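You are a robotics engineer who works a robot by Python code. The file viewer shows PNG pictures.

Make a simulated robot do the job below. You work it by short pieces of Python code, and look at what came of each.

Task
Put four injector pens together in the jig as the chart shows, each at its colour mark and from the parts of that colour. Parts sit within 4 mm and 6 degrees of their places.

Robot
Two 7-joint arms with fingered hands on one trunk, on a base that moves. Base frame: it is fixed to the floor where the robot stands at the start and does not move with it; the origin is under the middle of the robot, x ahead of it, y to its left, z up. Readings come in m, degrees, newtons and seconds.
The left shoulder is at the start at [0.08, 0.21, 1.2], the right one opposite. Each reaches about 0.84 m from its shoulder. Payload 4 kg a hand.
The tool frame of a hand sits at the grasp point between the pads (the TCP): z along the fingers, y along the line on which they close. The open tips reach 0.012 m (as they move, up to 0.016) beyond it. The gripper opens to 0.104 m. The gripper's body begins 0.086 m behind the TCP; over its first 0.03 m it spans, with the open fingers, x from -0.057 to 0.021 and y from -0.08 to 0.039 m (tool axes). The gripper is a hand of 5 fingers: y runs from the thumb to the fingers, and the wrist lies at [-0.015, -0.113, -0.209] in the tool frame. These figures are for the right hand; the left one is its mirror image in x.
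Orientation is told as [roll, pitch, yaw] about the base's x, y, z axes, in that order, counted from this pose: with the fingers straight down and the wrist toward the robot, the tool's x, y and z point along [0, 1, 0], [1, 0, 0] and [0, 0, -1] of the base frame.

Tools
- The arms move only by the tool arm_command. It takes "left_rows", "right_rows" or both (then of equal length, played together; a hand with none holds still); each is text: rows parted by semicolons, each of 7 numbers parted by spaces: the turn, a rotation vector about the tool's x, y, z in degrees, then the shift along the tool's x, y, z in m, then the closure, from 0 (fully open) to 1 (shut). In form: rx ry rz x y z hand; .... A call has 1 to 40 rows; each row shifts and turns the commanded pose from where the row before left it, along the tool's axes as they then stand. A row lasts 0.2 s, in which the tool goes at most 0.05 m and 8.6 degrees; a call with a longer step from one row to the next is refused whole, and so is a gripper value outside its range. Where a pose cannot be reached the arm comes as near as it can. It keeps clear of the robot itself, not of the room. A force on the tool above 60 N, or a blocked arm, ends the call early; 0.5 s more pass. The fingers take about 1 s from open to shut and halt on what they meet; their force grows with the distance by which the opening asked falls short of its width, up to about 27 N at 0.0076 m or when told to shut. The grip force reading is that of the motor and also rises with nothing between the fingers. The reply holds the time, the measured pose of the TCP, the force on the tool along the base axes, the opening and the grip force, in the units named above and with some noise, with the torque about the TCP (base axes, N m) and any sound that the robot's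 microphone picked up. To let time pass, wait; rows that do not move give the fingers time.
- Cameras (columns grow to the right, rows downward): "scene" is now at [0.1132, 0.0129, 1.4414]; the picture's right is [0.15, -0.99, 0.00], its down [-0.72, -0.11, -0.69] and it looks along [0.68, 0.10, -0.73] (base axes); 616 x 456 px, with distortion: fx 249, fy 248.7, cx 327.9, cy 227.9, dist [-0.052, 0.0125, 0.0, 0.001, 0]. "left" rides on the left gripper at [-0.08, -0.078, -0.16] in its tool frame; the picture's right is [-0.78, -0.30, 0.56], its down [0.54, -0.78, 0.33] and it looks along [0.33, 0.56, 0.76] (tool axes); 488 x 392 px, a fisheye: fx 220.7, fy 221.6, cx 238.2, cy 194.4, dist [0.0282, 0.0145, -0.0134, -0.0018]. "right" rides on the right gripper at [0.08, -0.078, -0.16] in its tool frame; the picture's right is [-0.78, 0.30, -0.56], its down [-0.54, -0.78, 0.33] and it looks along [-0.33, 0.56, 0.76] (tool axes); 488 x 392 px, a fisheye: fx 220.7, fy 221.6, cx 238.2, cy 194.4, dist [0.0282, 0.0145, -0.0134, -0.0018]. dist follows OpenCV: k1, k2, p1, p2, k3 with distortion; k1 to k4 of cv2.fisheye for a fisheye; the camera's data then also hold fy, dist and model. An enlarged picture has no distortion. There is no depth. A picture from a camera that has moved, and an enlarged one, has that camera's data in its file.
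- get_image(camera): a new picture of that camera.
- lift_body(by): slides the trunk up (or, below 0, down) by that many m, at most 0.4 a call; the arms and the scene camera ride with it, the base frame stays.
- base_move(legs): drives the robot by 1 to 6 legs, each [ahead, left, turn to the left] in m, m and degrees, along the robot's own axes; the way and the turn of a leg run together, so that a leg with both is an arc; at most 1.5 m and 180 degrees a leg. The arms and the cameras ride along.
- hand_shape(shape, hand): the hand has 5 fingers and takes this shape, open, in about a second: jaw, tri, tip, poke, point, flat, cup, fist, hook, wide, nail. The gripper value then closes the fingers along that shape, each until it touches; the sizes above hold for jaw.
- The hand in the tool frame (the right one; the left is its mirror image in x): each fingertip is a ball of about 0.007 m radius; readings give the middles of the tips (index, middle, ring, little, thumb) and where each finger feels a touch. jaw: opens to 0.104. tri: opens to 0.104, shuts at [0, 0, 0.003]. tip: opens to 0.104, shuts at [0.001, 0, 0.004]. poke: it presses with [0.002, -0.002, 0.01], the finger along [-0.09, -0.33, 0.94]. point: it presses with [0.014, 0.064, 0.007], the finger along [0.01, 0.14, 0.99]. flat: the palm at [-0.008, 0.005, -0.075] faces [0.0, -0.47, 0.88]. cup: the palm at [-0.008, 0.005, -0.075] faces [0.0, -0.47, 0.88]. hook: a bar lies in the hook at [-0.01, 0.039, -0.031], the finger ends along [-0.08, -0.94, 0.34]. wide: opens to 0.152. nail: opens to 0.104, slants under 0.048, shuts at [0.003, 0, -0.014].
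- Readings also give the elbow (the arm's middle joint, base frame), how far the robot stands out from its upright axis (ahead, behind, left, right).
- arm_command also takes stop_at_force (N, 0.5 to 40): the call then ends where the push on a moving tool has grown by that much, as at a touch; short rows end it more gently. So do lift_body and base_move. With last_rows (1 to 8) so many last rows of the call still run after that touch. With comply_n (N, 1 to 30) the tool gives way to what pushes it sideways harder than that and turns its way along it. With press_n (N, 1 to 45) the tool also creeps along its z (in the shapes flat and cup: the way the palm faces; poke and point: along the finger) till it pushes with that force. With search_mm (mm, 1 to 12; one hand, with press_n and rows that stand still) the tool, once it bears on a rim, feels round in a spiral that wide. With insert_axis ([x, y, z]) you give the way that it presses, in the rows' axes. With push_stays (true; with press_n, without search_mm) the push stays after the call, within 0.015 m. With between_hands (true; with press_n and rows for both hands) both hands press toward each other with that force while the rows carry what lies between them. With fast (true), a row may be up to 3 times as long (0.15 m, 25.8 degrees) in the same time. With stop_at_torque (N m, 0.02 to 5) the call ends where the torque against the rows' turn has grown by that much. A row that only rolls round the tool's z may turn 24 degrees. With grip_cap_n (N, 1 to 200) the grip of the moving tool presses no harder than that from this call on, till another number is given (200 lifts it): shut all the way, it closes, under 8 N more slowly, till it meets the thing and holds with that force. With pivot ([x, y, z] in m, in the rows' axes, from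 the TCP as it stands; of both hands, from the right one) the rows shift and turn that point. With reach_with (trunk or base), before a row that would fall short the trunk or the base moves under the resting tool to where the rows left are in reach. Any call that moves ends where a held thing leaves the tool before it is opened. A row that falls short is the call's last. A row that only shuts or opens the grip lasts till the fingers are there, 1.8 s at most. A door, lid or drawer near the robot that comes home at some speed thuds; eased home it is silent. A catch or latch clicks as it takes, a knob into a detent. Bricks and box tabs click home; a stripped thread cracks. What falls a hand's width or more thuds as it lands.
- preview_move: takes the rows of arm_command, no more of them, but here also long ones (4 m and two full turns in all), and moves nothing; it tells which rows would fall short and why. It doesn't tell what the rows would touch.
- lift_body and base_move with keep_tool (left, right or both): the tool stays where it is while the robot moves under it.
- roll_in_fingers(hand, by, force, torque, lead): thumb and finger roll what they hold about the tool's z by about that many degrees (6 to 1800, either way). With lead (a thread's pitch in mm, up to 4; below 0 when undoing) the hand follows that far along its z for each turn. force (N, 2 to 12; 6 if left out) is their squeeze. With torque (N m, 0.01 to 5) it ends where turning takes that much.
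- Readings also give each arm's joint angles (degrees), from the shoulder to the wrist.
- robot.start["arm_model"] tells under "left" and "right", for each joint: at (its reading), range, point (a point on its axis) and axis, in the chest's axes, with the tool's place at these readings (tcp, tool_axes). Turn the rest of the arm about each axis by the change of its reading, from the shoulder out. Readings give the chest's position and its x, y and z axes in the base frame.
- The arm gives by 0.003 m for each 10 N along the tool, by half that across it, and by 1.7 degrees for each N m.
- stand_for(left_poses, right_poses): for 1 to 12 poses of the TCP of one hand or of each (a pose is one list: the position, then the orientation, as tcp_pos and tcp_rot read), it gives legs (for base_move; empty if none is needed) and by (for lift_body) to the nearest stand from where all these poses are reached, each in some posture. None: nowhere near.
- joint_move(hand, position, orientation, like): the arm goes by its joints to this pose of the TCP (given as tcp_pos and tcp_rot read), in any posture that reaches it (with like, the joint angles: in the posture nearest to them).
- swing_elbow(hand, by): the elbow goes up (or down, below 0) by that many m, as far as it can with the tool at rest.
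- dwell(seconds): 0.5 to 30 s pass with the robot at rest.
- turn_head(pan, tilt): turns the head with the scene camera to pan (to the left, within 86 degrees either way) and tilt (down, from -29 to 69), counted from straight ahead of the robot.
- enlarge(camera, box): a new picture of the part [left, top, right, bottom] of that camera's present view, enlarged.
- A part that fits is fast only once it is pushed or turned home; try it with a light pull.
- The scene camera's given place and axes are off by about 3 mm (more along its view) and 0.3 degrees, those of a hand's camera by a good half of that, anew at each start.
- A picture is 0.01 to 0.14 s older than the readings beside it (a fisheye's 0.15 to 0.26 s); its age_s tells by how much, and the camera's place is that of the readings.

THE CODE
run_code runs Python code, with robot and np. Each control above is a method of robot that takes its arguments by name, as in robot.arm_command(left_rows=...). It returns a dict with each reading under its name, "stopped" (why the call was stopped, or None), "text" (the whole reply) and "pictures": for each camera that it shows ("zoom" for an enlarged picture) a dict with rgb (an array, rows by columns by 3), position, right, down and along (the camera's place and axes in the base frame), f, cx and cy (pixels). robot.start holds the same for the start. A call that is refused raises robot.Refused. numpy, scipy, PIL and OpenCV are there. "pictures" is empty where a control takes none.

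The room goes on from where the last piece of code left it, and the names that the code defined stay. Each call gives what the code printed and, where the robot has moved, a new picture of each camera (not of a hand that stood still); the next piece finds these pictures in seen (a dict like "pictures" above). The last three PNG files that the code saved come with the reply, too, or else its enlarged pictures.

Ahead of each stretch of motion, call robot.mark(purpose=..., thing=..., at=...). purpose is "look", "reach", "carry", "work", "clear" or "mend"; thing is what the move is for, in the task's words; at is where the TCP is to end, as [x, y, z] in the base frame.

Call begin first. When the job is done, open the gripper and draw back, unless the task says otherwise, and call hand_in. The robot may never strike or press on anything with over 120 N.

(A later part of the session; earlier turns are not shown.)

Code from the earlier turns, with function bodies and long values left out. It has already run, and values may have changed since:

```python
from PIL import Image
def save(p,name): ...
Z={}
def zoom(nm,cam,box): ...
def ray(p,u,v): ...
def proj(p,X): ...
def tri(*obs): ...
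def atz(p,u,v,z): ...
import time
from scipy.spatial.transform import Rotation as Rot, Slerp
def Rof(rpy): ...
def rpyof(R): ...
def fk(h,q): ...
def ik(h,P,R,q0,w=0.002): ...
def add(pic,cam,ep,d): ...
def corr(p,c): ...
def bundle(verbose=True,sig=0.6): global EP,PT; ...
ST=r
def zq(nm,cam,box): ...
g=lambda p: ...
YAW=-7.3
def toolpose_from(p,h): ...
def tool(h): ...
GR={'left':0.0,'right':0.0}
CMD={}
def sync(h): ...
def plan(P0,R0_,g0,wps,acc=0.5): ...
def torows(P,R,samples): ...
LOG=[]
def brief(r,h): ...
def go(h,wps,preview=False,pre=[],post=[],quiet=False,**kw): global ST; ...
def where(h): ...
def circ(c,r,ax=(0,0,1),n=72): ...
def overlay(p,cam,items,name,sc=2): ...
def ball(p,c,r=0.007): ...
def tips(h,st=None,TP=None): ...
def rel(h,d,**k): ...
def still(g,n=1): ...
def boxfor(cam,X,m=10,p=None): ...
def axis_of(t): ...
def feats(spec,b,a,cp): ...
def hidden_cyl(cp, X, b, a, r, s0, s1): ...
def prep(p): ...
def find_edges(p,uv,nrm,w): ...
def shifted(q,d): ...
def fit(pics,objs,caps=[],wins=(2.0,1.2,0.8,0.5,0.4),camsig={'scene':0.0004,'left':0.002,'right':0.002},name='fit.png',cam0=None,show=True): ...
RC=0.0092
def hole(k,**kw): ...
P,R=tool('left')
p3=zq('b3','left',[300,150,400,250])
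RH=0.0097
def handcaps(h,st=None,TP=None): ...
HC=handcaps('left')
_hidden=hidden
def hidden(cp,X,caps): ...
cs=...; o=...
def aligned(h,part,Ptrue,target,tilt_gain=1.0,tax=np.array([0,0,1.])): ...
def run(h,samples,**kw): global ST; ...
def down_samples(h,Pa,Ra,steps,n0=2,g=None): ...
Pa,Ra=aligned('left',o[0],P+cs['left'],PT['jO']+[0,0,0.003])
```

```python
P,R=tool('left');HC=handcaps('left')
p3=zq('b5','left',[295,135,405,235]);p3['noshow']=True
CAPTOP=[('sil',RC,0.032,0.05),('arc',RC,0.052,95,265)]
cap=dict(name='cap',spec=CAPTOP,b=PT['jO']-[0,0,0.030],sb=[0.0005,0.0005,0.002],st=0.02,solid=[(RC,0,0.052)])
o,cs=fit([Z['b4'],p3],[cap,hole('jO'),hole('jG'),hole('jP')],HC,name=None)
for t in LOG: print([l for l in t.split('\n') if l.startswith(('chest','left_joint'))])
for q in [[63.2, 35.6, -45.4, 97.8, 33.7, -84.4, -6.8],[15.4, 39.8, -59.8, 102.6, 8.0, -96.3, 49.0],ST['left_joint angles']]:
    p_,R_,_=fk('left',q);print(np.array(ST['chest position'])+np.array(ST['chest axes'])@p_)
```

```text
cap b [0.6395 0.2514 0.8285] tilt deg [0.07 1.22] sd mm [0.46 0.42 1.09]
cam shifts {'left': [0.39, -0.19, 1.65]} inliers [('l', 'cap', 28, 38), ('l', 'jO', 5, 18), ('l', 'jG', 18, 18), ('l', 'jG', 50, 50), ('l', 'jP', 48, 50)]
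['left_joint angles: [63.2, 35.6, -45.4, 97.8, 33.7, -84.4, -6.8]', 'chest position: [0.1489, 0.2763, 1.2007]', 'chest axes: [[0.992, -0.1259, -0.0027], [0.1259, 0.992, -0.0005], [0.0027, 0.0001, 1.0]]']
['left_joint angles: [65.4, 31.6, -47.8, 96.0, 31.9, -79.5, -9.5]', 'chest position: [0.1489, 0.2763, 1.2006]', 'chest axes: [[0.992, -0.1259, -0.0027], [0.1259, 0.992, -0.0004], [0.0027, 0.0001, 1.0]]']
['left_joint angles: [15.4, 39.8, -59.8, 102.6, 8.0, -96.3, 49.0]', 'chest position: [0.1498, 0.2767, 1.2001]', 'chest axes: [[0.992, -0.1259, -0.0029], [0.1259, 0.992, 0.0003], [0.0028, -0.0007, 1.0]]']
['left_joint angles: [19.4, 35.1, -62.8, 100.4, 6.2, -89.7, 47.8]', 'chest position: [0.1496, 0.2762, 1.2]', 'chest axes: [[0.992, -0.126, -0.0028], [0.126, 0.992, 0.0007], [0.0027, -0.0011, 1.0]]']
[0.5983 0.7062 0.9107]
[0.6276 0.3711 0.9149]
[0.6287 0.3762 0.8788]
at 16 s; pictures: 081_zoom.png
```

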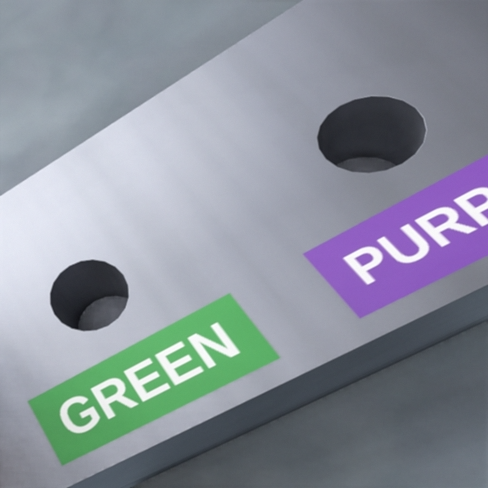

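```python
def next_grasp(h,thing,tgt,gopen,zfly,cap_n,rpy=None,prev=None,vdown=0.09,close=True,release=True):
    P=CMD[h][0];rpy=[0,0,YAW] if rpy is None else rpy
    pre=[]
    if release:
        robot.mark(purpose='clear',thing=prev,at=[float(P[0]),float(P[1]),float(P[2])])
        run(h,[(CMD[h][0],CMD[h][1],gopen)])
    wp=[dict(p=[P[0],P[1],zfly],v=0.15,b=0.02,g=gopen),dict(p=[tgt[0],tgt[1],zfly],rpy=rpy,b=0.022),dict(p=list(tgt),v=vdown)]
    robot.mark(purpose='reach',thing=thing,at=[float(x) for x in tgt])
    return go(h,wp,post=(still(gopen)+still(1)) if close else still(gopen,2),grip_cap_n=cap_n)
def capgrasp(k): return np.array([PT[k][0]+0.0002,PT[k][1]+0.0003,0.872])
r=next_grasp('left','purple cap',capgrasp('cP'),0.58,0.925,12,prev='orange cap')
where('left');print(ST['left_fingertips'])
save(zq('a4','left',[215,190,315,290]),'a4.png')
save(zq('s1','scene',[292,235,416,315]),'s1.png')
```

```text
t 17.2 stopped: None tcp_pos=[0.6385, 0.2539, 0.874] tcp_rot=[-0.9, 1.0, -7.3] contact_force=[-1.0, -0.1, 0.4] moment=[0.04, 0.01, -0.01] width=0.043 gripper_force=0.1
    left_mean force: [0.08, -0.87, 0.09]
    right_mean force: [-0.04, -0.08, -0.08]
    left joints allow a turn about the tool's z of: [210.0, -50.0]
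t 22.4 stopped: None tcp_pos=[0.6862, 0.5366, 0.8724] tcp_rot=[-0.1, 0.0, -7.3] contact_force=[0.4, 0.0, -0.4] moment=[-0.02, 0.0, -0.04] width=0.0098 gripper_force=10.0
    left_mean force: [-0.04, 0.02, -0.19]
    left_touch: [[-0.0058, 0.0074, 0.0035], [0.0053, 0.0086, 0.0041], -, -, [-0.0006, -0.0077, 0.0033]]
    right_mean force: [-0.01, -0.06, 0.1]
    left joints allow a turn about the tool's z of: [180.0, -200.0]
left tool [0.6842 0.5367 0.8726] [-0.04  0.13 -7.32] minus cmd mm [-2.28  0.19  0.57] reading minus tool [ 2.  -0.1 -0.2]
[[-0.0086, 0.0107, 0.0048], [0.0089, 0.0115, 0.0029], [0.0248, -0.0071, -0.062], [0.0366, -0.0073, -0.0683], [0.0016, -0.0136, 0.0025]]
at 22 s; pictures: scene, left, a4.png, s1.png
```

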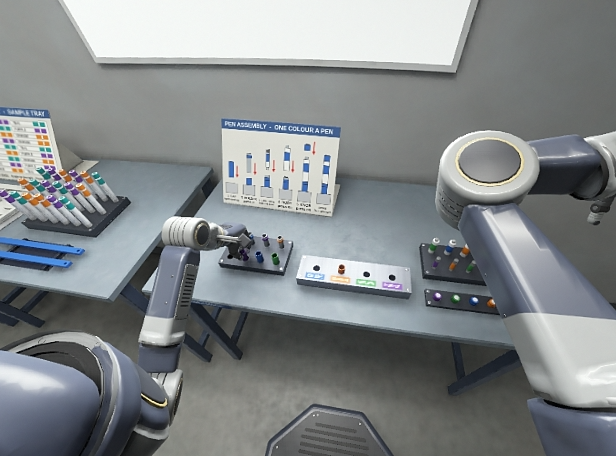

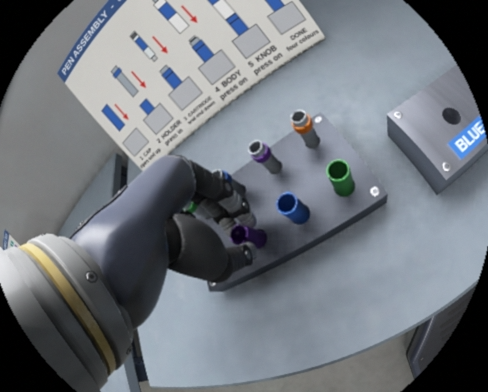

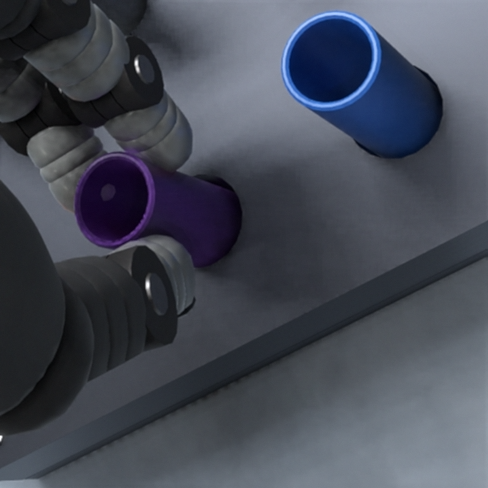

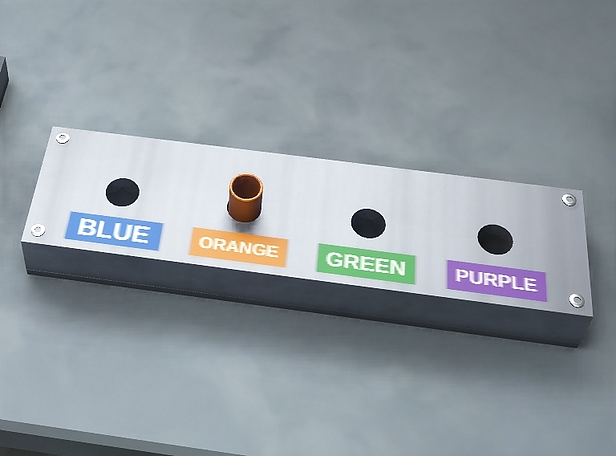

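```python
CP=np.array(ST['chest position']);CA=np.array(ST['chest axes']).T
print(CA)
if CA[1,0]>0: CA=CA.T
def toch(P,R): return CA.T@(P-CP),CA.T@R
tgt=np.array([PT['tB'][0],PT['tB'][1],0.975])
q0=np.array(ST['right_joint angles'])
print(CP+CA@fk('right',q0)[0],ST['right_tcp_pos'])
for seed in [[55,45,-55,80,35,-75,0],[30,30,-20,90,10,-90,-20]]:
    q1,e,mg,el=ik('right',*toch(tgt,Rof([0,0,YAW])),np.array(seed,float));print(q1.round(0),e,mg,CP+CA@el)
for t in np.linspace(0,1,9):
    p_,R_,pts=fk('right',q0+(q1-q0)*t);print((CP+CA@p_).round(3),rpyof(CA@R_).round(0),'elbow',(CP+CA@pts[3]).round(2),'wrist',(CP+CA@pts[5]).round(2))
Pl=CMD['left'][0]
wp=[dict(p=[Pl[0],Pl[1],0.945],v=0.12,b=0.02),dict(p=[0.6216,0.1125,0.945],b=0.025),dict(p=[0.6216,0.1125,0.911],v=0.1)]
go('left',wp,preview=True)
go('right',[dict(p=tgt,rpy=[0,0,YAW])],preview=True)
```

```text
[[ 0.992   0.1259  0.0027]
 [-0.1259  0.992   0.    ]
 [-0.0027 -0.0003  1.    ]]
[ 0.6101 -0.1771  1.1566] [0.614, -0.1781, 1.1562]
[ 67.  69. -71.  89.  59. -72.  15.] 6.585045103448151e-07 39.57978738100344 [ 0.2536 -0.2147  1.0869]
[ 67.  69. -71.  89.  59. -72.  15.] 6.585867945300928e-07 39.579761466579285 [ 0.2536 -0.2147  1.0869]
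[ 0.61  -0.177  1.157] [-0.  0. -7.] elbow [0.49 0.11 1.27] wrist [ 0.5  -0.18  1.37]
[ 0.597 -0.266  1.251] [ -9. -17. -22.] elbow [0.5  0.05 1.24] wrist [ 0.45 -0.19  1.42]
[ 0.584 -0.305  1.347] [-18. -32. -27.] elbow [ 0.49 -0.    1.22] wrist [ 0.42 -0.17  1.46]
[ 0.594 -0.298  1.414] [-29. -43. -21.] elbow [ 0.47 -0.06  1.19] wrist [ 0.43 -0.14  1.48]
[ 0.633 -0.267  1.426] [-40. -45.  -8.] elbow [ 0.44 -0.11  1.17] wrist [ 0.45 -0.12  1.47]
[ 0.682 -0.236  1.372] [-42. -39.   1.] elbow [ 0.4  -0.15  1.14] wrist [ 0.49 -0.11  1.43]
[ 0.713 -0.214  1.26 ] [-34. -29.   2.] elbow [ 0.36 -0.18  1.12] wrist [ 0.52 -0.12  1.36]
[ 0.703 -0.194  1.116] [-19. -16.  -1.] elbow [ 0.31 -0.21  1.1 ] wrist [ 0.54 -0.14  1.28]
[ 0.647 -0.16   0.975] [ 0. -0. -7.] elbow [ 0.25 -0.21  1.09] wrist [ 0.53 -0.16  1.18]
17 every row is in reach
left fingertips at the last pose, as now bent (base frame): [[0.631, 0.102, 0.907], [0.634, 0.12, 0.908], [0.617, 0.138, 0.973], [0.619, 0.149, 0.979], [0.607, 0.115, 0.908]]
7 every row is in reach
right fingertips at the last pose, as now bent (base frame): [[0.704, -0.161, 0.971], [0.703, -0.178, 0.97], [0.7, -0.195, 0.974], [0.697, -0.21, 0.993], [0.587, -0.152, 0.972]]
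at 22 s; pictures: scene
```

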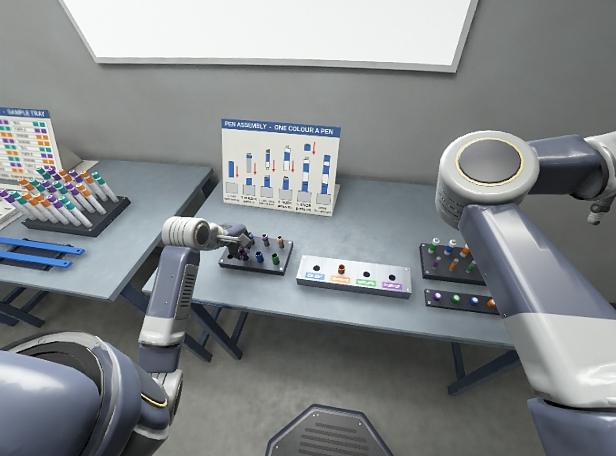

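```python
tgt=np.array([PT['tB'][0],PT['tB'][1],0.93])
robot.mark(purpose='reach',thing='blue cartridge',at=[float(x) for x in tgt])
robot.hand_shape(shape='tri',hand='right')
sync('right')
r=go('right',[dict(p=tgt+[0,0,0.06],rpy=[0,0,YAW],g=0.66,b=0.04),dict(p=tgt,v=0.12)],post=still(0.66,2))
where('right');print(ST['right_joint angles'],ST['right_elbow'],ST['right_fingertips'])
```

```text
t 26.3 stopped: None tcp_pos=[0.6482, -0.1605, 0.9292] tcp_rot=[-0.1, 0.1, -7.2] contact_force=[0.3, 0.6, -0.3] moment=[-0.02, -0.02, 0.0] width=0.0354 gripper_force=0.1
    left_mean force: [0.17, 0.07, -0.02]
    left_touch: [[-0.0074, 0.0083, 0.0038], [0.0067, 0.0087, 0.0044], -, -, [-0.0012, -0.0082, 0.0032]]
    right_mean force: [0.08, 0.29, -0.23]
    right joints allow a turn about the tool's z of: [160.0, -120.0]
right tool [ 0.6486 -0.1593  0.9326] [ 0.01 -0.06 -7.21] minus cmd mm [1.29 0.53 2.57] reading minus tool [-0.4 -1.2 -3.4]
[-18.6, 81.3, 93.1, 88.6, -45.5, -75.8, -76.2] [0.4893, 0.1369, 1.1568] [[0.0081, 0.0247, 0.0038], [-0.0093, 0.0258, 0.0045], [-0.025, -0.0073, -0.0549], [-0.0359, -0.0077, -0.0616], [0.0, -0.025, 0.0032]]
at 26 s; pictures: scene, right
```

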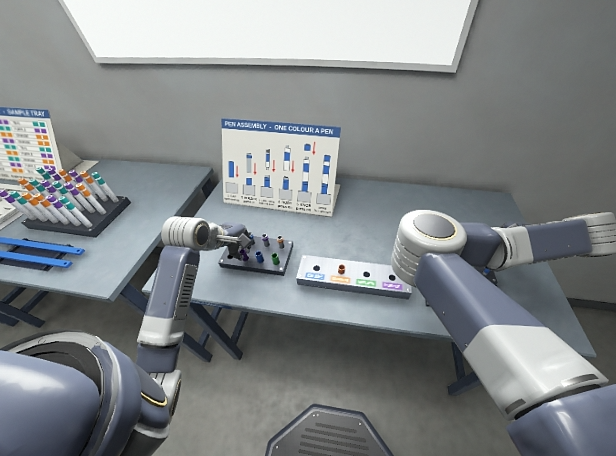

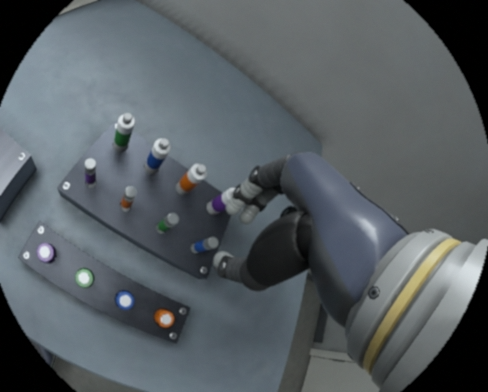

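```python
zq('r4a','right',[55,100,165,210]);zq('r4b','right',[140,155,260,285]);zq('r4c','right',[15,220,195,350])
robot.mark(purpose='clear',thing='right elbow away from the jig',at=[0.647,-0.16,0.93])
r=robot.swing_elbow(hand='right',by=-0.25);ST=r;brief(r,'right');where('right');print(ST['right_joint angles'],ST['right_elbow'])
zq('r5a','right',[55,100,165,210]);zq('r5b','right',[140,155,260,285]);zq('r5c','right',[15,220,195,350])
def pointsplot(p,cam,name):
    return overlay(p,cam,[(np.array([v for v in PT.values() if (v-p['position'])@p['along']>0.02]),'red')],None,sc=1)
Image.fromarray(np.vstack([np.hstack([np.asarray(pointsplot(Z[e+k],'right',None)) for k in 'abc']) for e in ['r4','r5']])).save('o1.png')
```

```text
t 28.7 stopped: None tcp_pos=[0.6477, -0.1607, 0.9293] tcp_rot=[-0.1, 0.1, -7.2] contact_force=[-0.2, -0.1, -0.8] moment=[0.0, 0.03, -0.02] width=0.0354 gripper_force=0.0
    left_touch: [[-0.0061, 0.0076, 0.0039], [0.0056, 0.0086, 0.0063], -, -, [-0.0008, -0.0081, 0.0021]]
    right hand out of reach, approached as far as the arm can: row 1
right tool [ 0.6481 -0.1595  0.9327] [ 0.   -0.05 -7.25] minus cmd mm [0.79 0.28 2.66] reading minus tool [-0.4 -1.2 -3.4]
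[19.1, 37.7, 10.2, 88.7, 10.7, -92.9, -25.3] [0.3502, -0.0099, 0.949]
at 29 s; pictures: scene, o1.png
```

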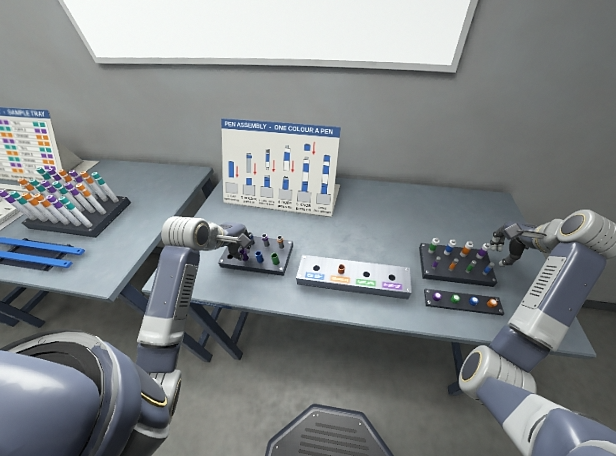

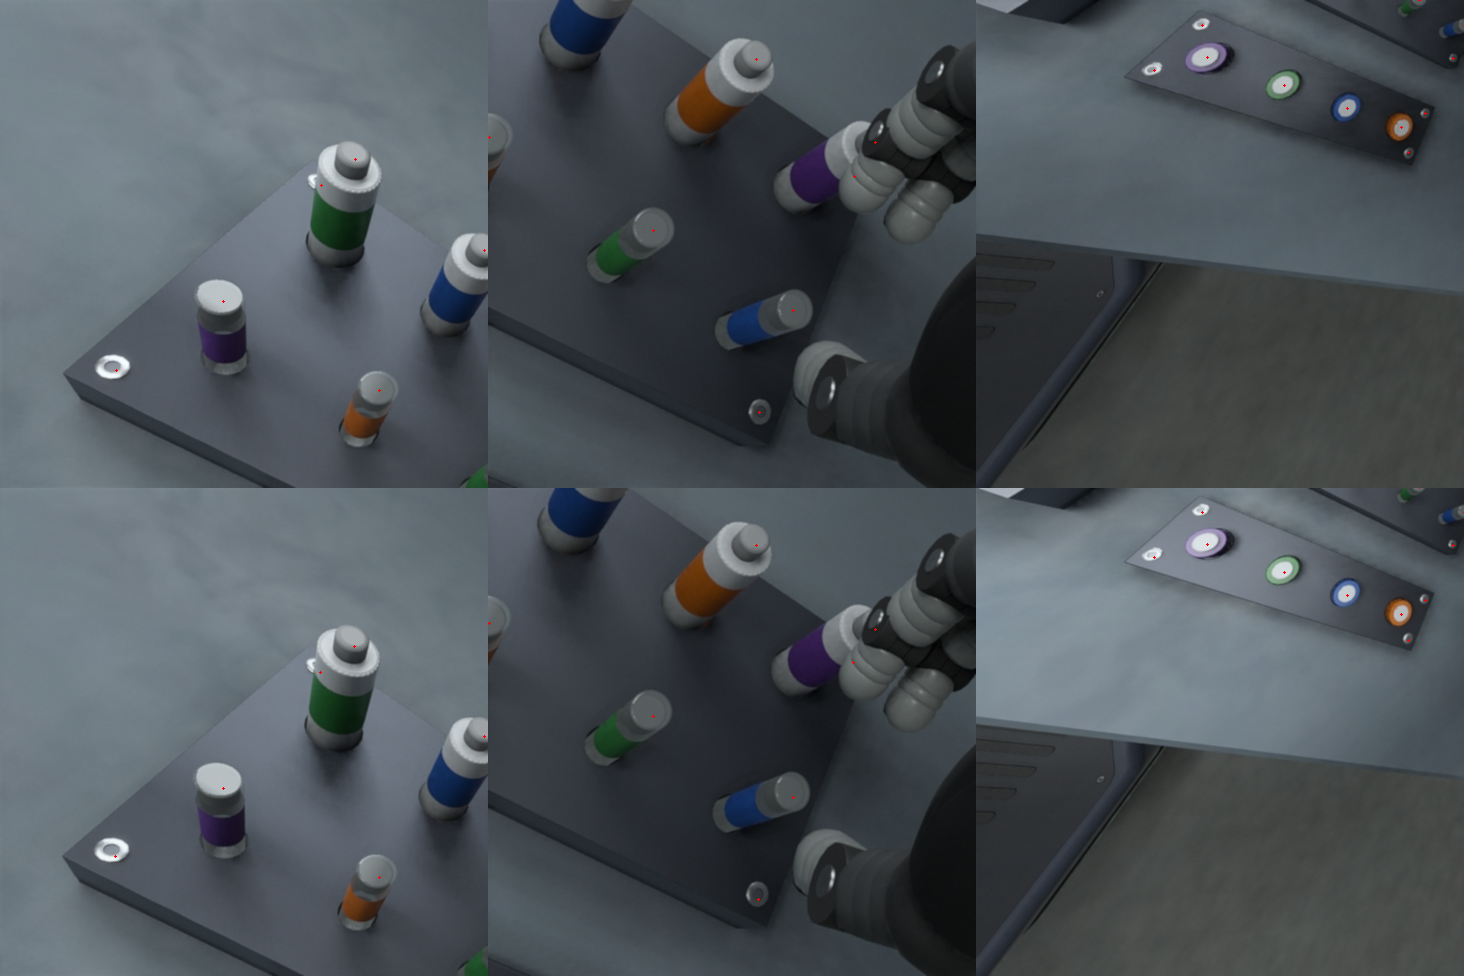

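```python
def resync(h,shift=(0,0,0)):
    CMD[h]=(tool(h)[0]+np.array(shift),CMD[h][1])
def carry(h,thing,tgt,zfly,zend,rpy=None,vup=0.12,b0=0.02,preview=False):
    P=CMD[h][0];rpy=[0,0,YAW] if rpy is None else rpy
    wp=[dict(p=[P[0],P[1],zfly],v=vup,b=b0),dict(p=[tgt[0],tgt[1],zfly],rpy=rpy,b=0.025),dict(p=list(tgt),v=0.09)]
    if preview: return go(h,wp,preview=True)
    robot.mark(purpose='carry',thing=thing,at=[float(tgt[0]),float(tgt[1]),float(zend)])
    return go(h,wp,post=still(GR[h],2))
def capspec(): return [('sil',RC,0.002,0.05),('arc',RC-0.0003,0,-80,80),('arc',RC,0.052,95,265)]
def look_cap(k,others):
    global P,R,HC
    P,R=tool('left');HC=handcaps('left',TP=(P,R));pl=robot.get_image(camera='left')['pictures']['left']
    pics=[zq('m1','left',[215,190,315,290]),zq('m2','scene',boxfor('scene',[PT[k],PT[k]+[0,0,0.06]],14))]
    for j,q in enumerate(others):
        pp=zq('m3%d'%j,'left',boxfor('left',[PT[q]],25,pl));pp['noshow']=True;pics.append(pp)
    cap=dict(name='cap',spec=capspec(),b=P+R@[0,0.0,0.0465]+[0,0,0.001],sb=[0.003,0.003,0.0015],st=0.06,solid=[(RC,0,0.052)])
    o,cs=fit(pics,[cap,hole(k)]+[hole(q) for q in others],HC,wins=(3,2,1.2,0.8,0.5,0.4),cam0={'left':[0.0003,-0.0003,0.0015]},camsig={'scene':0.0006,'left':0.001})
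    print('offset mm',(o[0]['b']-PT[k])*1000,'top in tool',R.T@(o[0]['b']+0.052*o[0]['a']-P-cs['left']))
    return o[0],P+cs['left']
resync('left')
tg=PT['jP']+[0,0,0.0465+0.007]
carry('left','purple cap',tg,0.945,0.873,preview=True)
r=carry('left','purple cap',tg,0.945,0.873);where('left');print(ST['left_joint angles'])
part,Pt=look_cap('jP',[])
```

```text
17 every row is in reach
left fingertips at the last pose, as now bent (base frame): [[0.633, 0.101, 0.905], [0.636, 0.119, 0.905], [0.622, 0.137, 0.974], [0.622, 0.149, 0.979], [0.61, 0.113, 0.906]]
t 33.2 stopped: None tcp_pos=[0.6209, 0.1088, 0.9099] tcp_rot=[0.0, 0.0, -7.3] contact_force=[0.2, 0.9, 0.5] moment=[0.04, -0.01, -0.03] width=0.009 gripper_force=12.2
    left_mean force: [0.17, -0.1, -0.15]
    left_touch: [[-0.0058, 0.008, 0.003], [0.0059, 0.0077, 0.0048], -, -, [-0.0013, -0.0087, 0.0029]]
    right_mean force: [0.06, 0.01, 0.17]
    left joints allow a turn about the tool's z of: [150.0, -90.0]
left tool [0.6206 0.1093 0.9105] [-0.08  0.02 -7.29] minus cmd mm [-0.94 -3.14  0.63] reading minus tool [ 0.3 -0.5 -0.6]
[-11.4, 52.1, -57.0, 81.4, 9.2, -95.6, 64.9]
cap b [0.6216 0.1079 0.8653] tilt deg [-1.96  0.68] sd mm [0.24 0.21 0.42]
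cam shifts {'left': [0.05, -0.47, 0.65], 'scene': [-0.23, -0.03, -0.15]} inliers [('l', 'cap', 73, 90), ('l', 'jP', 23, 23), ('s', 'cap', 6, 15), ('s', 'jP', 20, 20)]
offset mm [ 0.009  -4.5273  8.965 ] top in tool [-0.0004 -0.0008 -0.0061]
at 33 s; pictures: scene, left, fit.png
```

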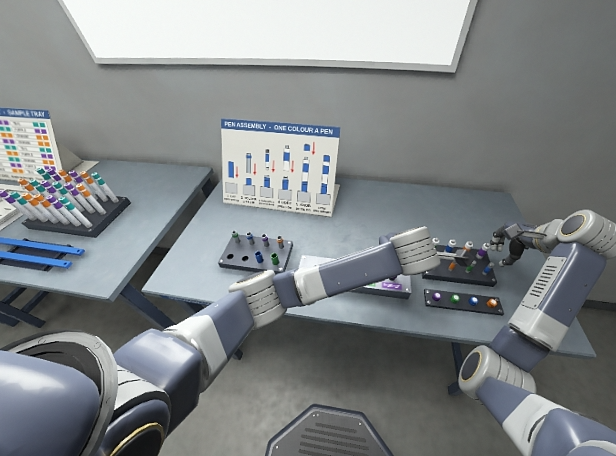

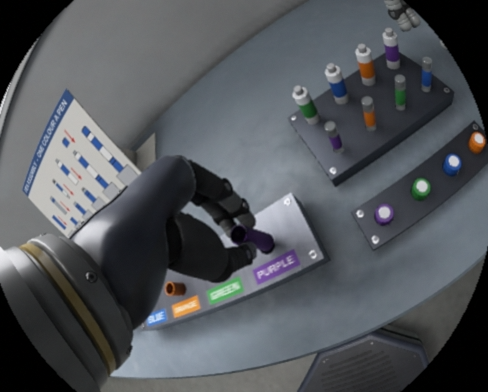

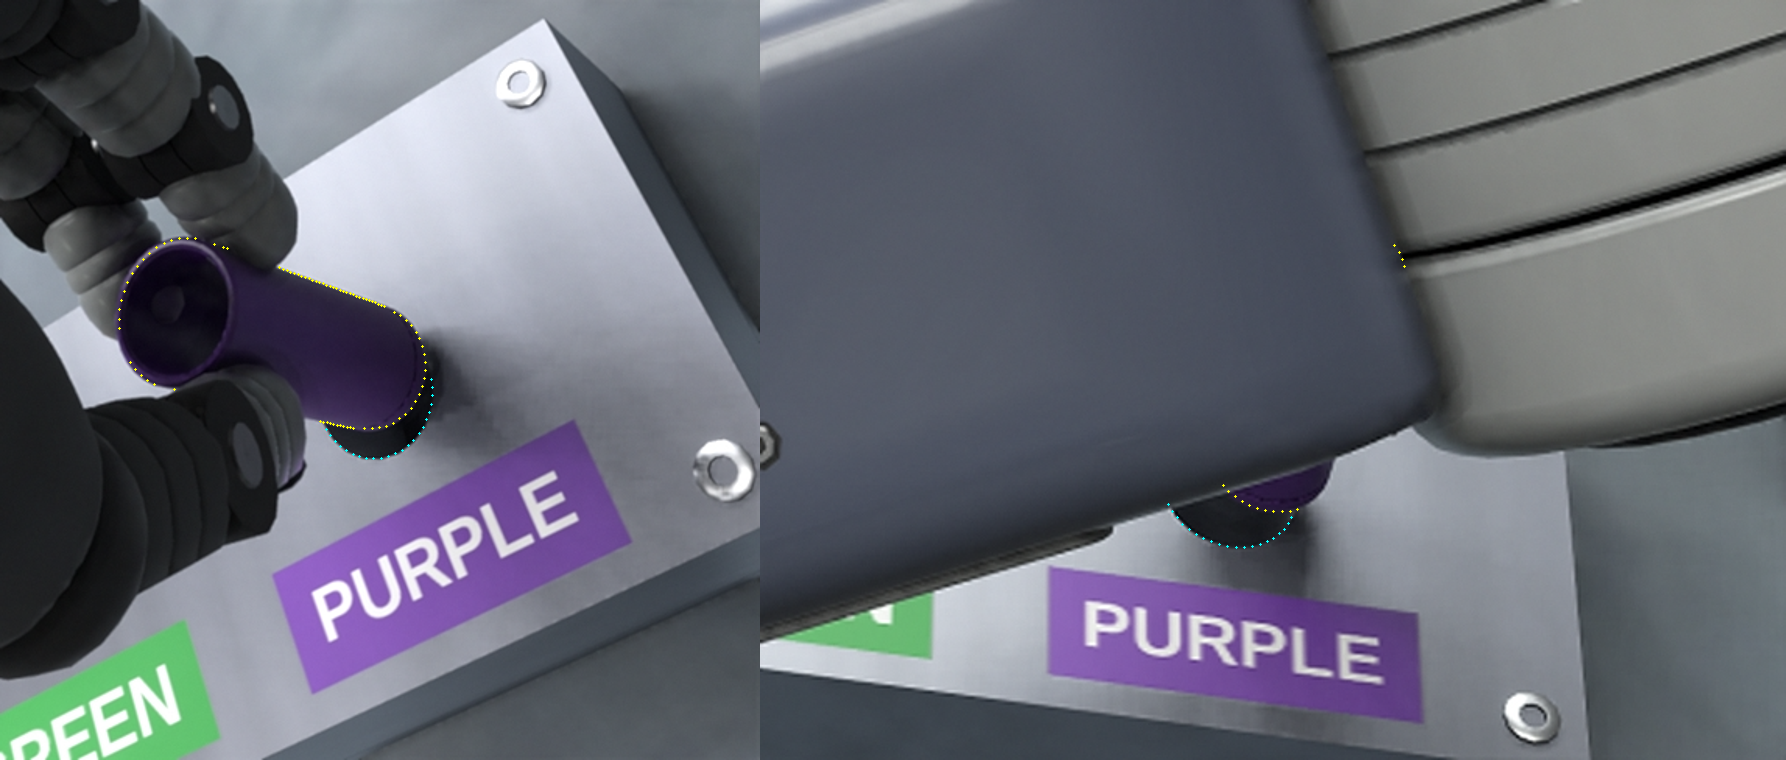

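```python
Pa,Ra=aligned('left',part,Pt,PT['jP']+[0,0,0.003])
print((Pa-CMD['left'][0])*1000,rpyof(Ra));P_before=P.copy();C_before=CMD['left'][0].copy()
r=run('left',down_samples('left',Pa,Ra,[0]))
where('left');print(ST['chest position'],ST['chest axes'])
part,Pt=look_cap('jP',[])
```

```text
[ 1.561   3.9803 -5.9534] [ 0.429   2.0338 -7.2924]
t 34.0 stopped: None tcp_pos=[0.6234, 0.1144, 0.9034] tcp_rot=[0.2, 2.1, -7.4] contact_force=[-0.2, 0.1, -0.5] moment=[0.01, 0.0, 0.01] width=0.009 gripper_force=12.1
    left_touch: [[-0.006, 0.0079, 0.0036], [0.0059, 0.008, 0.0039], -, -, [-0.0008, -0.0064, 0.0026]]
    left joints allow a turn about the tool's z of: [150.0, -90.0]
left tool [0.6243 0.1142 0.9038] [ 0.27  2.05 -7.44] minus cmd mm [ 1.14 -2.24 -0.09] reading minus tool [-0.9  0.2 -0.4]
[0.1502, 0.275, 1.1993] [[0.992, -0.1259, -0.0029], [0.1259, 0.992, 0.0009], [0.0027, -0.0013, 1.0]]
cap b [0.6203 0.1125 0.8567] tilt deg [4.82 4.26] sd mm [0.6  0.35 0.93]
cam shifts {'left': [-1.36, 0.44, 0.87], 'scene': [-0.08, 0.04, -0.07]} inliers [('l', 'cap', 80, 96), ('l', 'jP', 0, 1), ('s', 'cap', 27, 35), ('s', 'jP', 10, 12)]
offset mm [-1.315  -0.0048  0.379 ] top in tool [ 0.0019  0.0013 -0.0038]
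at 34 s; pictures: scene, left, fit.png
```

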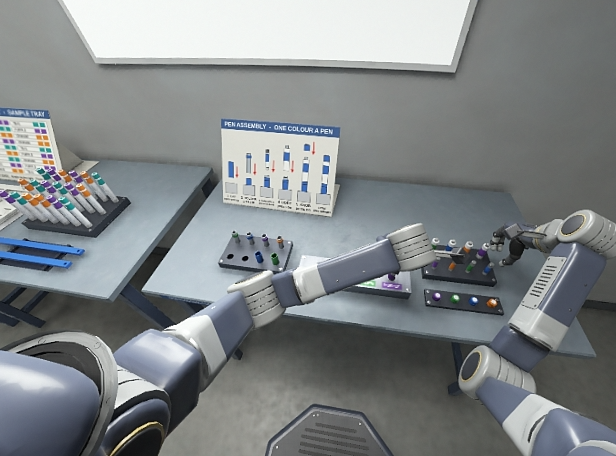

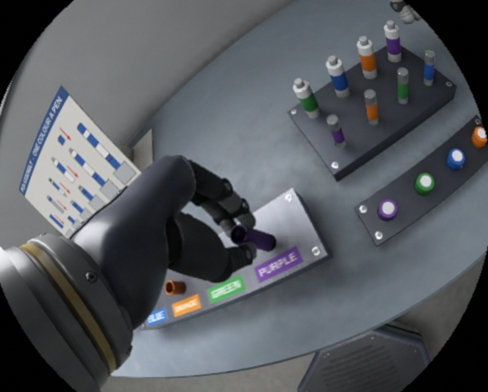

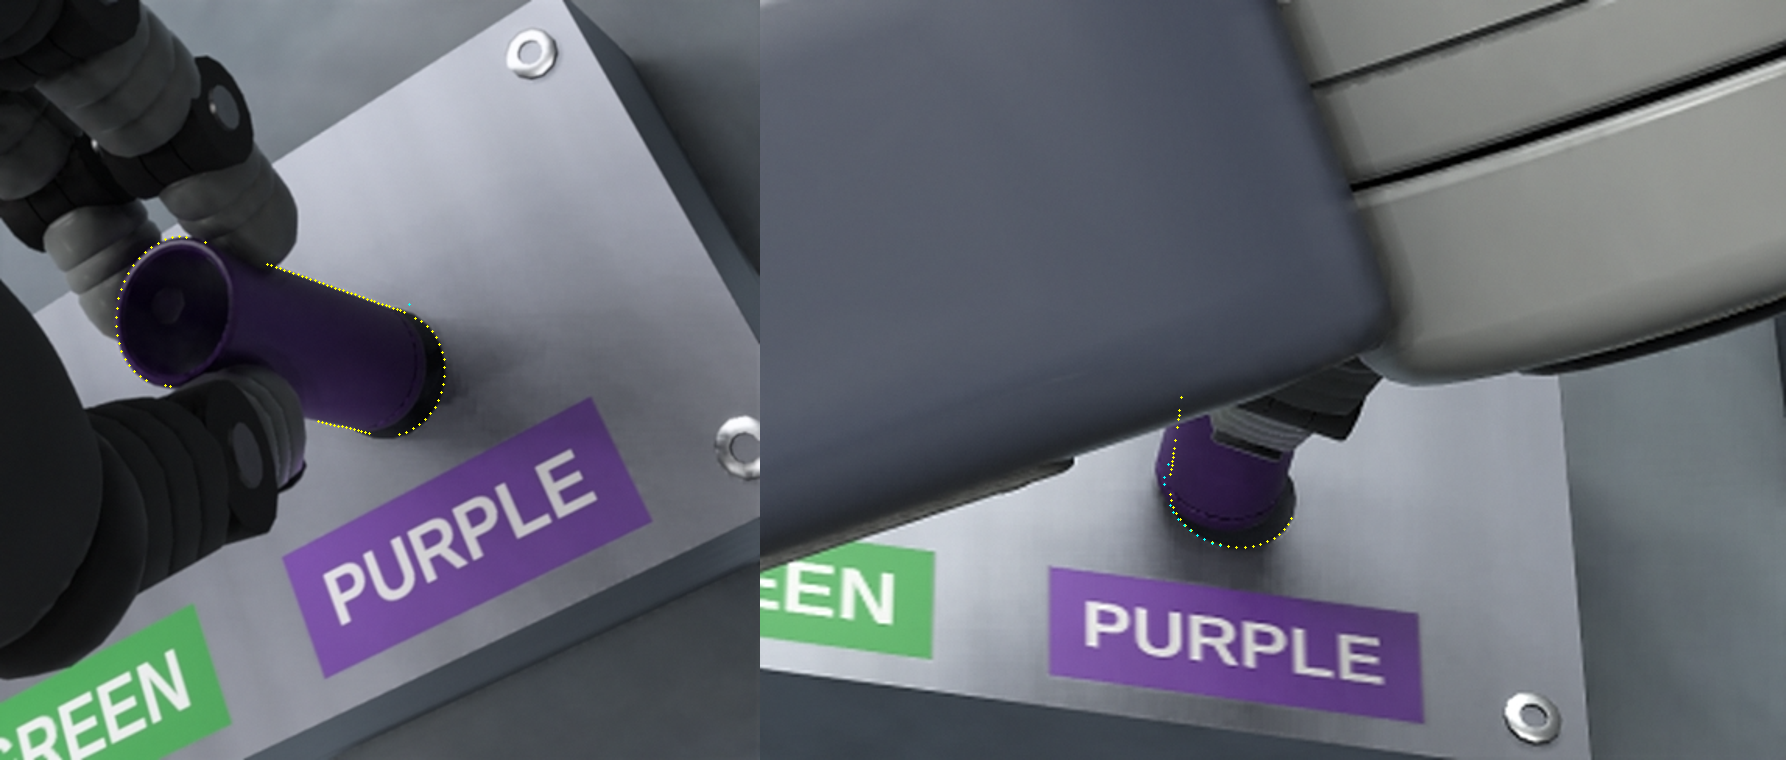

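```python
e2=(PT['jB']-PT['jP']);e2[2]=0;e2/=np.linalg.norm(e2);e1=np.array([e2[1],-e2[0],0]);E=np.stack([e1,e2,[0,0,1]],1)
print(np.degrees(np.arctan2(e1[1],e1[0])))
q=shifted(corr(Z['b3'],'left'),np.array([-0.26,-1.21,1.29])/1000);zj=PT['jG'][2]
for k,uvs in [('jG',[(33,383),(228,283),(273,346),(65,445)]),('jP',[(295,247),(346,311)])]:
    for uv in uvs: print(k,E.T@(atz(q,*uv,zj)-PT[k])*1000)
q=corr(Z['s_jig'],'scene');JC=(PT['jB']+PT['jP'])/2
for uv in [(53,126.5),(584,190),(594.5,317),(22,241)]: print(E.T@(atz(q,*uv,zj)-JC)*1000)
for k in ['js1','js2','js3','js4','jB','jO','jG','jP']: print(k,E.T@(PT[k]-JC)*1000)
```

```text
-7.293656249102285
jG [-17.2039  26.7636   0.    ]
jG [-17.4528 -27.0777   0.    ]
jG [-35.13  -26.798   0.   ]
jG [-34.8814  26.9798   0.    ]
jP [-16.9487  26.4135  -0.2246]
jP [-34.9217  26.6574  -0.2246]
[ 40.2483 155.6301  -0.2959]
[  41.1165 -154.6411   -0.2959]
[ -39.3286 -154.3961   -0.2959]
[-39.2072 155.3859  -0.2959]
js1 [ 32.5087 147.0391  -0.0082]
js2 [-31.5939 147.0919  -0.0022]
js3 [  32.345  -146.9231   -0.0108]
js4 [ -31.6897 -146.8139   -0.1175]
jB [ -0.     104.9323   0.0713]
jO [ 0.0819 34.9403 -0.0451]
jG [  0.2364 -34.7718  -0.2959]
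jP [  -0.     -104.9323   -0.0713]
at 34 s; pictures: none, as the robot has not moved
```

```python
JC=np.mean([PT[k] for k in ['jB','jO','jG','jP','js1','js2','js3','js4']],0);JC[2]=0.8563
for k,y in zip(['jB','jO','jG','jP'],[0.105,0.035,-0.035,-0.105]): PT[k]=JC+e2*y
_feats=feats
def feats(spec,b,a,cp):
    if spec[0][0]=='pts': return spec[0][1],spec[0][2]
    return _feats(spec,b,a,cp)
def rect(c,hx,hy,step=0.003):
    X=[];T=[]
    for s in (1,-1):
        for t in np.arange(-hy+0.002,hy-0.001,step): X.append(c+e1*hx*s+e2*t);T.append(e2)
        for t in np.arange(-hx+0.002,hx-0.001,step*0.5): X.append(c+e2*hy*s+e1*t);T.append(e1)
    return X,T
X=[];T=[]
for k in ['jB','jO','jG','jP']:
    a,b=rect(PT[k]-e1*0.0262,0.009,0.027);X+=a;T+=b
a,b=rect(JC,0.04,0.155,0.006);X+=a;T+=b
JIG=dict(name='jig',spec=[('pts',np.array(X),np.array(T))],b=JC)
HIST=[]
def campose(h,extra=[],name=None,static=None,boxes=None,show=True):
    """true tool pose of hand h in the map, from fixed landmarks"""
    P,R=tool(h);HC=handcaps(h,TP=(P,R))
    bx=boxes or ([[195,150,355,310],[290,110,430,270]] if h=='left' else [[125,150,285,310],[50,110,190,270]])
    pics=[zq('w%d'%i,h,b) for i,b in enumerate(bx)]
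    o,cs=fit(pics,(static or [JIG])+extra,HC,wins=(2.5,1.5,0.8,0.5,0.4),camsig={h:0.002},name=name,show=show)
    HIST.append((h,ST['clock'],P,cs[h],CMD[h][0].copy(),np.array(ST[h+'_tcp_pos'])))
    return P,R,cs[h],HC
P,R,sh,HC=campose('left',name='fit.png')
print('true',P+sh,'moved',(P+sh-P_before-np.array([0.05,-0.47,0.65])/1000)*1000)
b_in=Rof([-0.08,0.02,-7.29]).T@(np.array([0.6216,0.1079,0.8653])-(P_before+np.array([0.05,-0.47,0.65])/1000))
print('bottom from hole mm',(P+sh+R@b_in-PT['jP'])*1000)
```

```text
cam shifts {'left': [-1.05, -0.6, 0.91]} inliers [('l', 'jig', 69, 110), ('l', 'jig', 36, 55)]
true [0.6232 0.1136 0.9047] moved [ 2.5475  4.7545 -6.4084]
bottom from hole mm [0.7523 0.6957 2.5799]
at 34 s; pictures: fit.png
```

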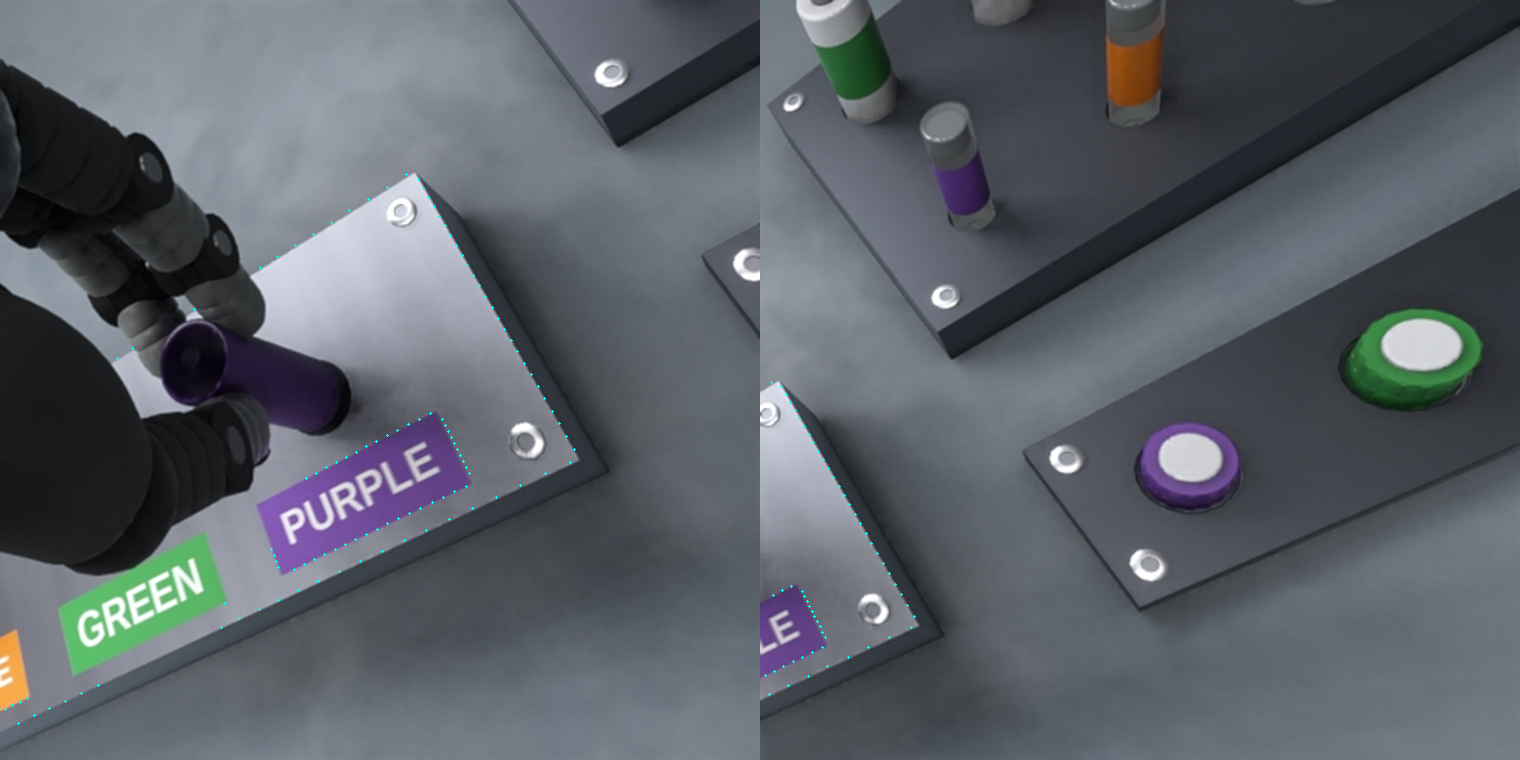

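```python
Pa=CMD['left'][0]+[-0.0007,-0.0009,-0.001]
r=run('left',down_samples('left',Pa,CMD['left'][1],[0.002,0.002,0.004,0.005,0.005,0.005,0.004,0.003,0.002],n0=1),stop_at_force=5)
where('left');P,R,sh,HC=campose('left');print('bottom from hole mm',(P+sh+R@b_in-PT['jP'])*1000)
save(zq('b4','left',[215,190,315,290]),'b4.png')
```

```text
t 35.4 stopped: stopped in row 4 (left hand): the force on the tool changed by as much as was asked; the commanded pose now lies on the row's line, as far along as the tool got tcp_pos=[0.623, 0.114, 0.9015] tcp_rot=[0.2, 2.1, -7.5] contact_force=[0.0, 0.5, 0.2] moment=[-0.02, 0.01, 0.0] width=0.009 gripper_force=12.1
    left_touch: [[-0.0064, 0.0075, 0.0039], [0.0067, 0.0079, 0.0045], -, -, [0.0, -0.0087, 0.0034]]
    left joints allow a turn about the tool's z of: [150.0, -90.0]
    stopped in row 4 (left hand): the force on the tool changed by as much as was asked; the commanded pose now lies on the row's line, as far along as the tool got
left tool [0.6232 0.1139 0.9019] [ 0.34  2.04 -7.46] minus cmd mm [ 0.73 -1.66 31.03] reading minus tool [-0.2  0.1 -0.4]
cam shifts {'left': [-0.2, 0.23, -0.33]} inliers [('l', 'jig', 74, 101), ('l', 'jig', 36, 54)]
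bottom from hole mm [ 0.4991  1.2655 -0.5395]
at 35 s; pictures: scene, b4.png
```

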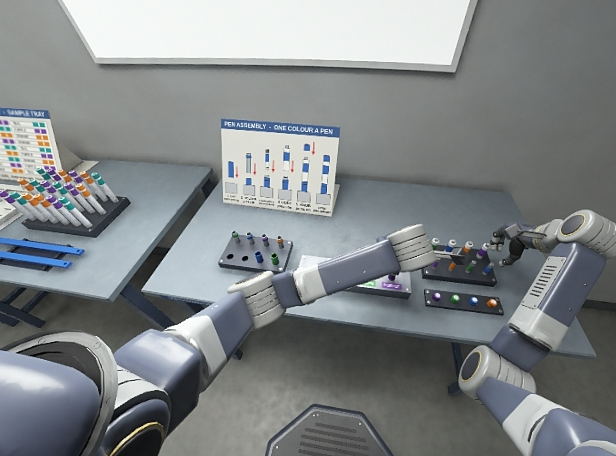

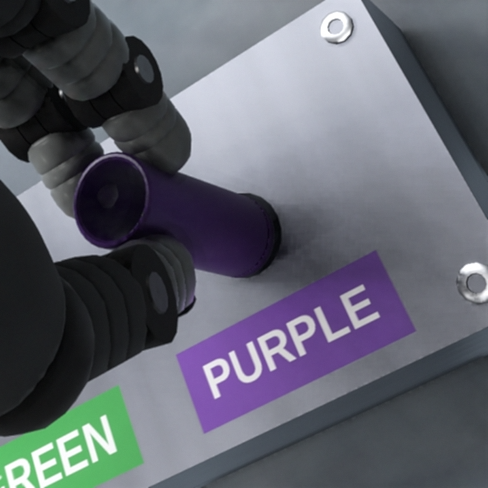

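```python
CMD['left']=(P+sh,CMD['left'][1])
pa=zq('m1','left',[245,215,290,260]);pb=zq('m2','scene',boxfor('scene',[PT['jP'],PT['jP']+[0,0,0.02]],9))
bb=P+sh+R@b_in
ia=overlay(shifted(pa,sh),'left',[(circ(PT['jP'],RH,n=40),'cyan'),(circ(bb,RC,n=40),'yellow')],None,sc=2)
ib=overlay(pb,'scene',[(circ(PT['jP'],RH,n=40),'cyan'),(circ(bb,RC,n=40),'yellow')],None,sc=2)
Image.fromarray(np.hstack([np.asarray(ia)[:912],np.asarray(ib)[:,200:1100]])).save('o1.png')
```

```text
at 35 s; pictures: o1.png
```

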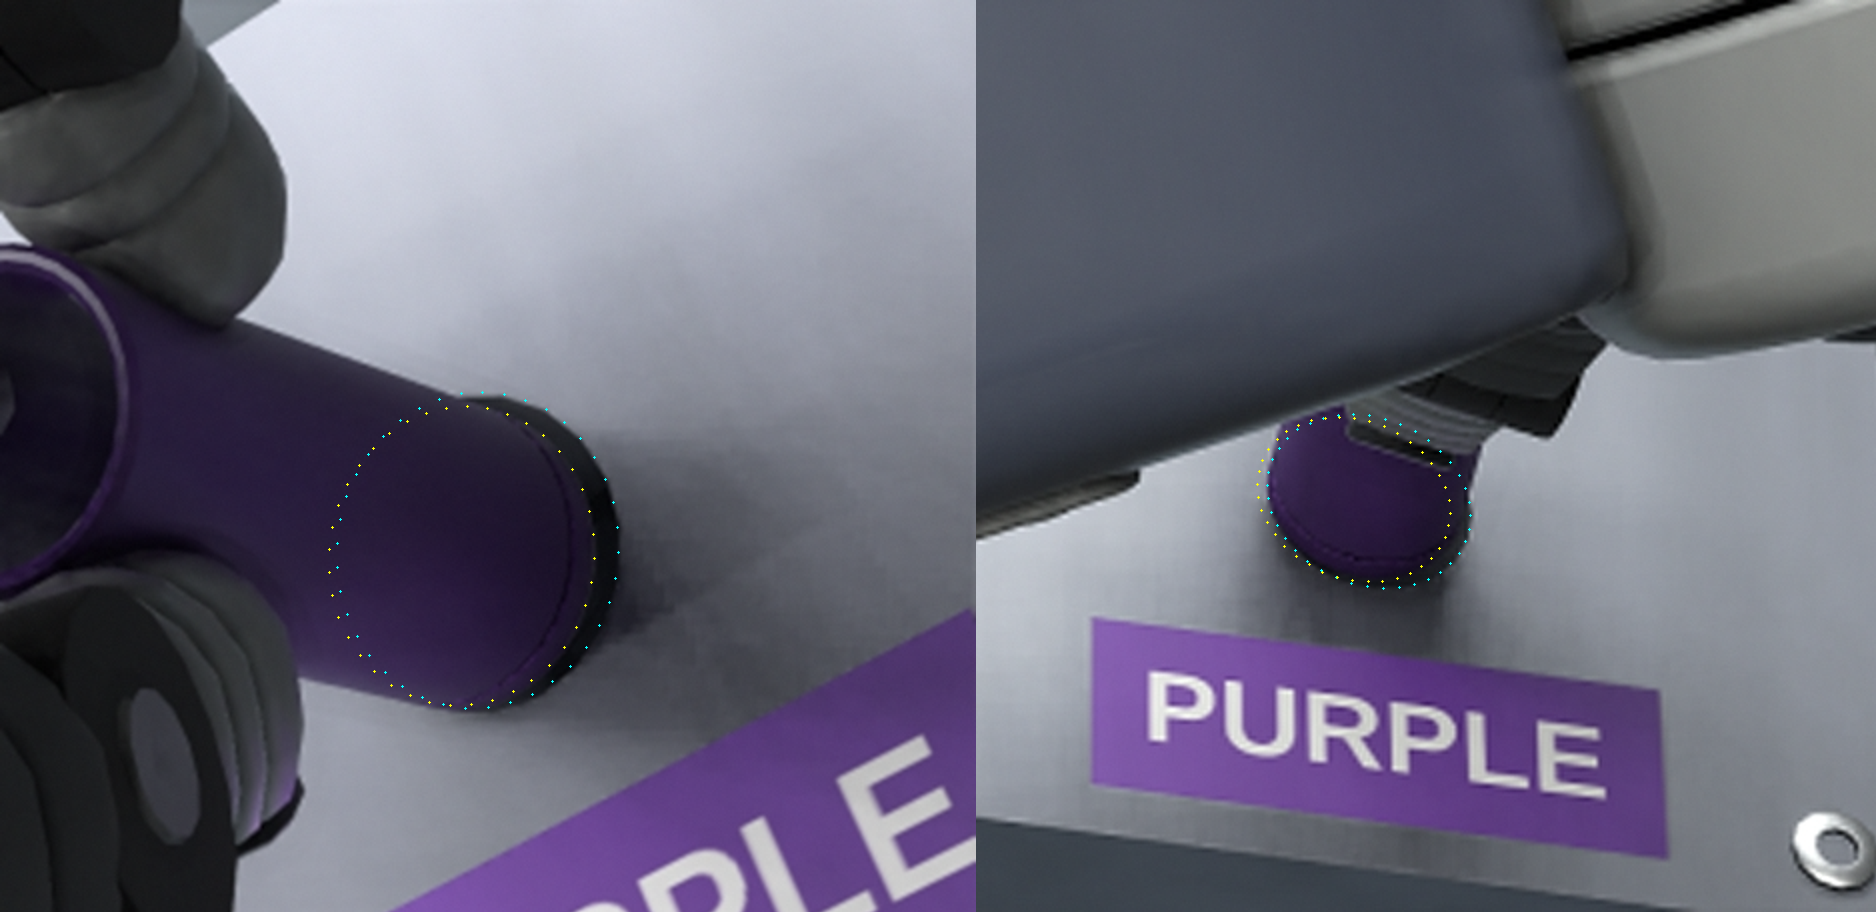

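```python
old=(P+sh).copy()
r=robot.dwell(seconds=0.5);ST=r;brief(r,'left')
P,R,sh,HC=campose('left');print('reported',P,'true',P+sh,'change',(P+sh-old)*1000,'bottom from hole mm',(P+sh+R@b_in-PT['jP'])*1000)
pa=zq('m1','left',[245,215,290,260]);pb=zq('m2','scene',boxfor('scene',[PT['jP'],PT['jP']+[0,0,0.02]],9))
bb=P+sh+R@b_in
ia=overlay(shifted(pa,sh),'left',[(circ(PT['jP'],RH,n=40),'cyan'),(circ(bb,RC,n=40),'yellow')],None,sc=2)
ib=overlay(pb,'scene',[(circ(PT['jP'],RH,n=40),'cyan'),(circ(bb,RC,n=40),'yellow')],None,sc=2)
Image.fromarray(np.hstack([np.asarray(ia)[:912],np.asarray(ib)[:,200:1100]])).save('o1.png')
```

```text
t 35.9 stopped: None tcp_pos=[0.6237, 0.1145, 0.9024] tcp_rot=[0.3, 2.0, -7.5] contact_force=[0.7, 0.4, 0.7] moment=[-0.01, -0.01, 0.02] width=0.009 gripper_force=12.4
    left_mean force: [-0.02, -0.31, 0.06]
    left_touch: [[-0.0061, 0.0086, 0.0041], [0.0056, 0.0079, 0.004], -, -, [0.0001, -0.0083, 0.0036]]
    right_mean force: [-0.4, -0.15, -0.22]
cam shifts {'left': [-0.46, -0.82, -0.14]} inliers [('l', 'jig', 71, 102), ('l', 'jig', 36, 54)]
reported [0.6234 0.1157 0.9017] true [0.6229 0.1149 0.9016] change [-0.0751  0.7918 -0.001 ] bottom from hole mm [ 0.4608  2.0207 -0.5406]
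at 36 s; pictures: scene, o1.png
```

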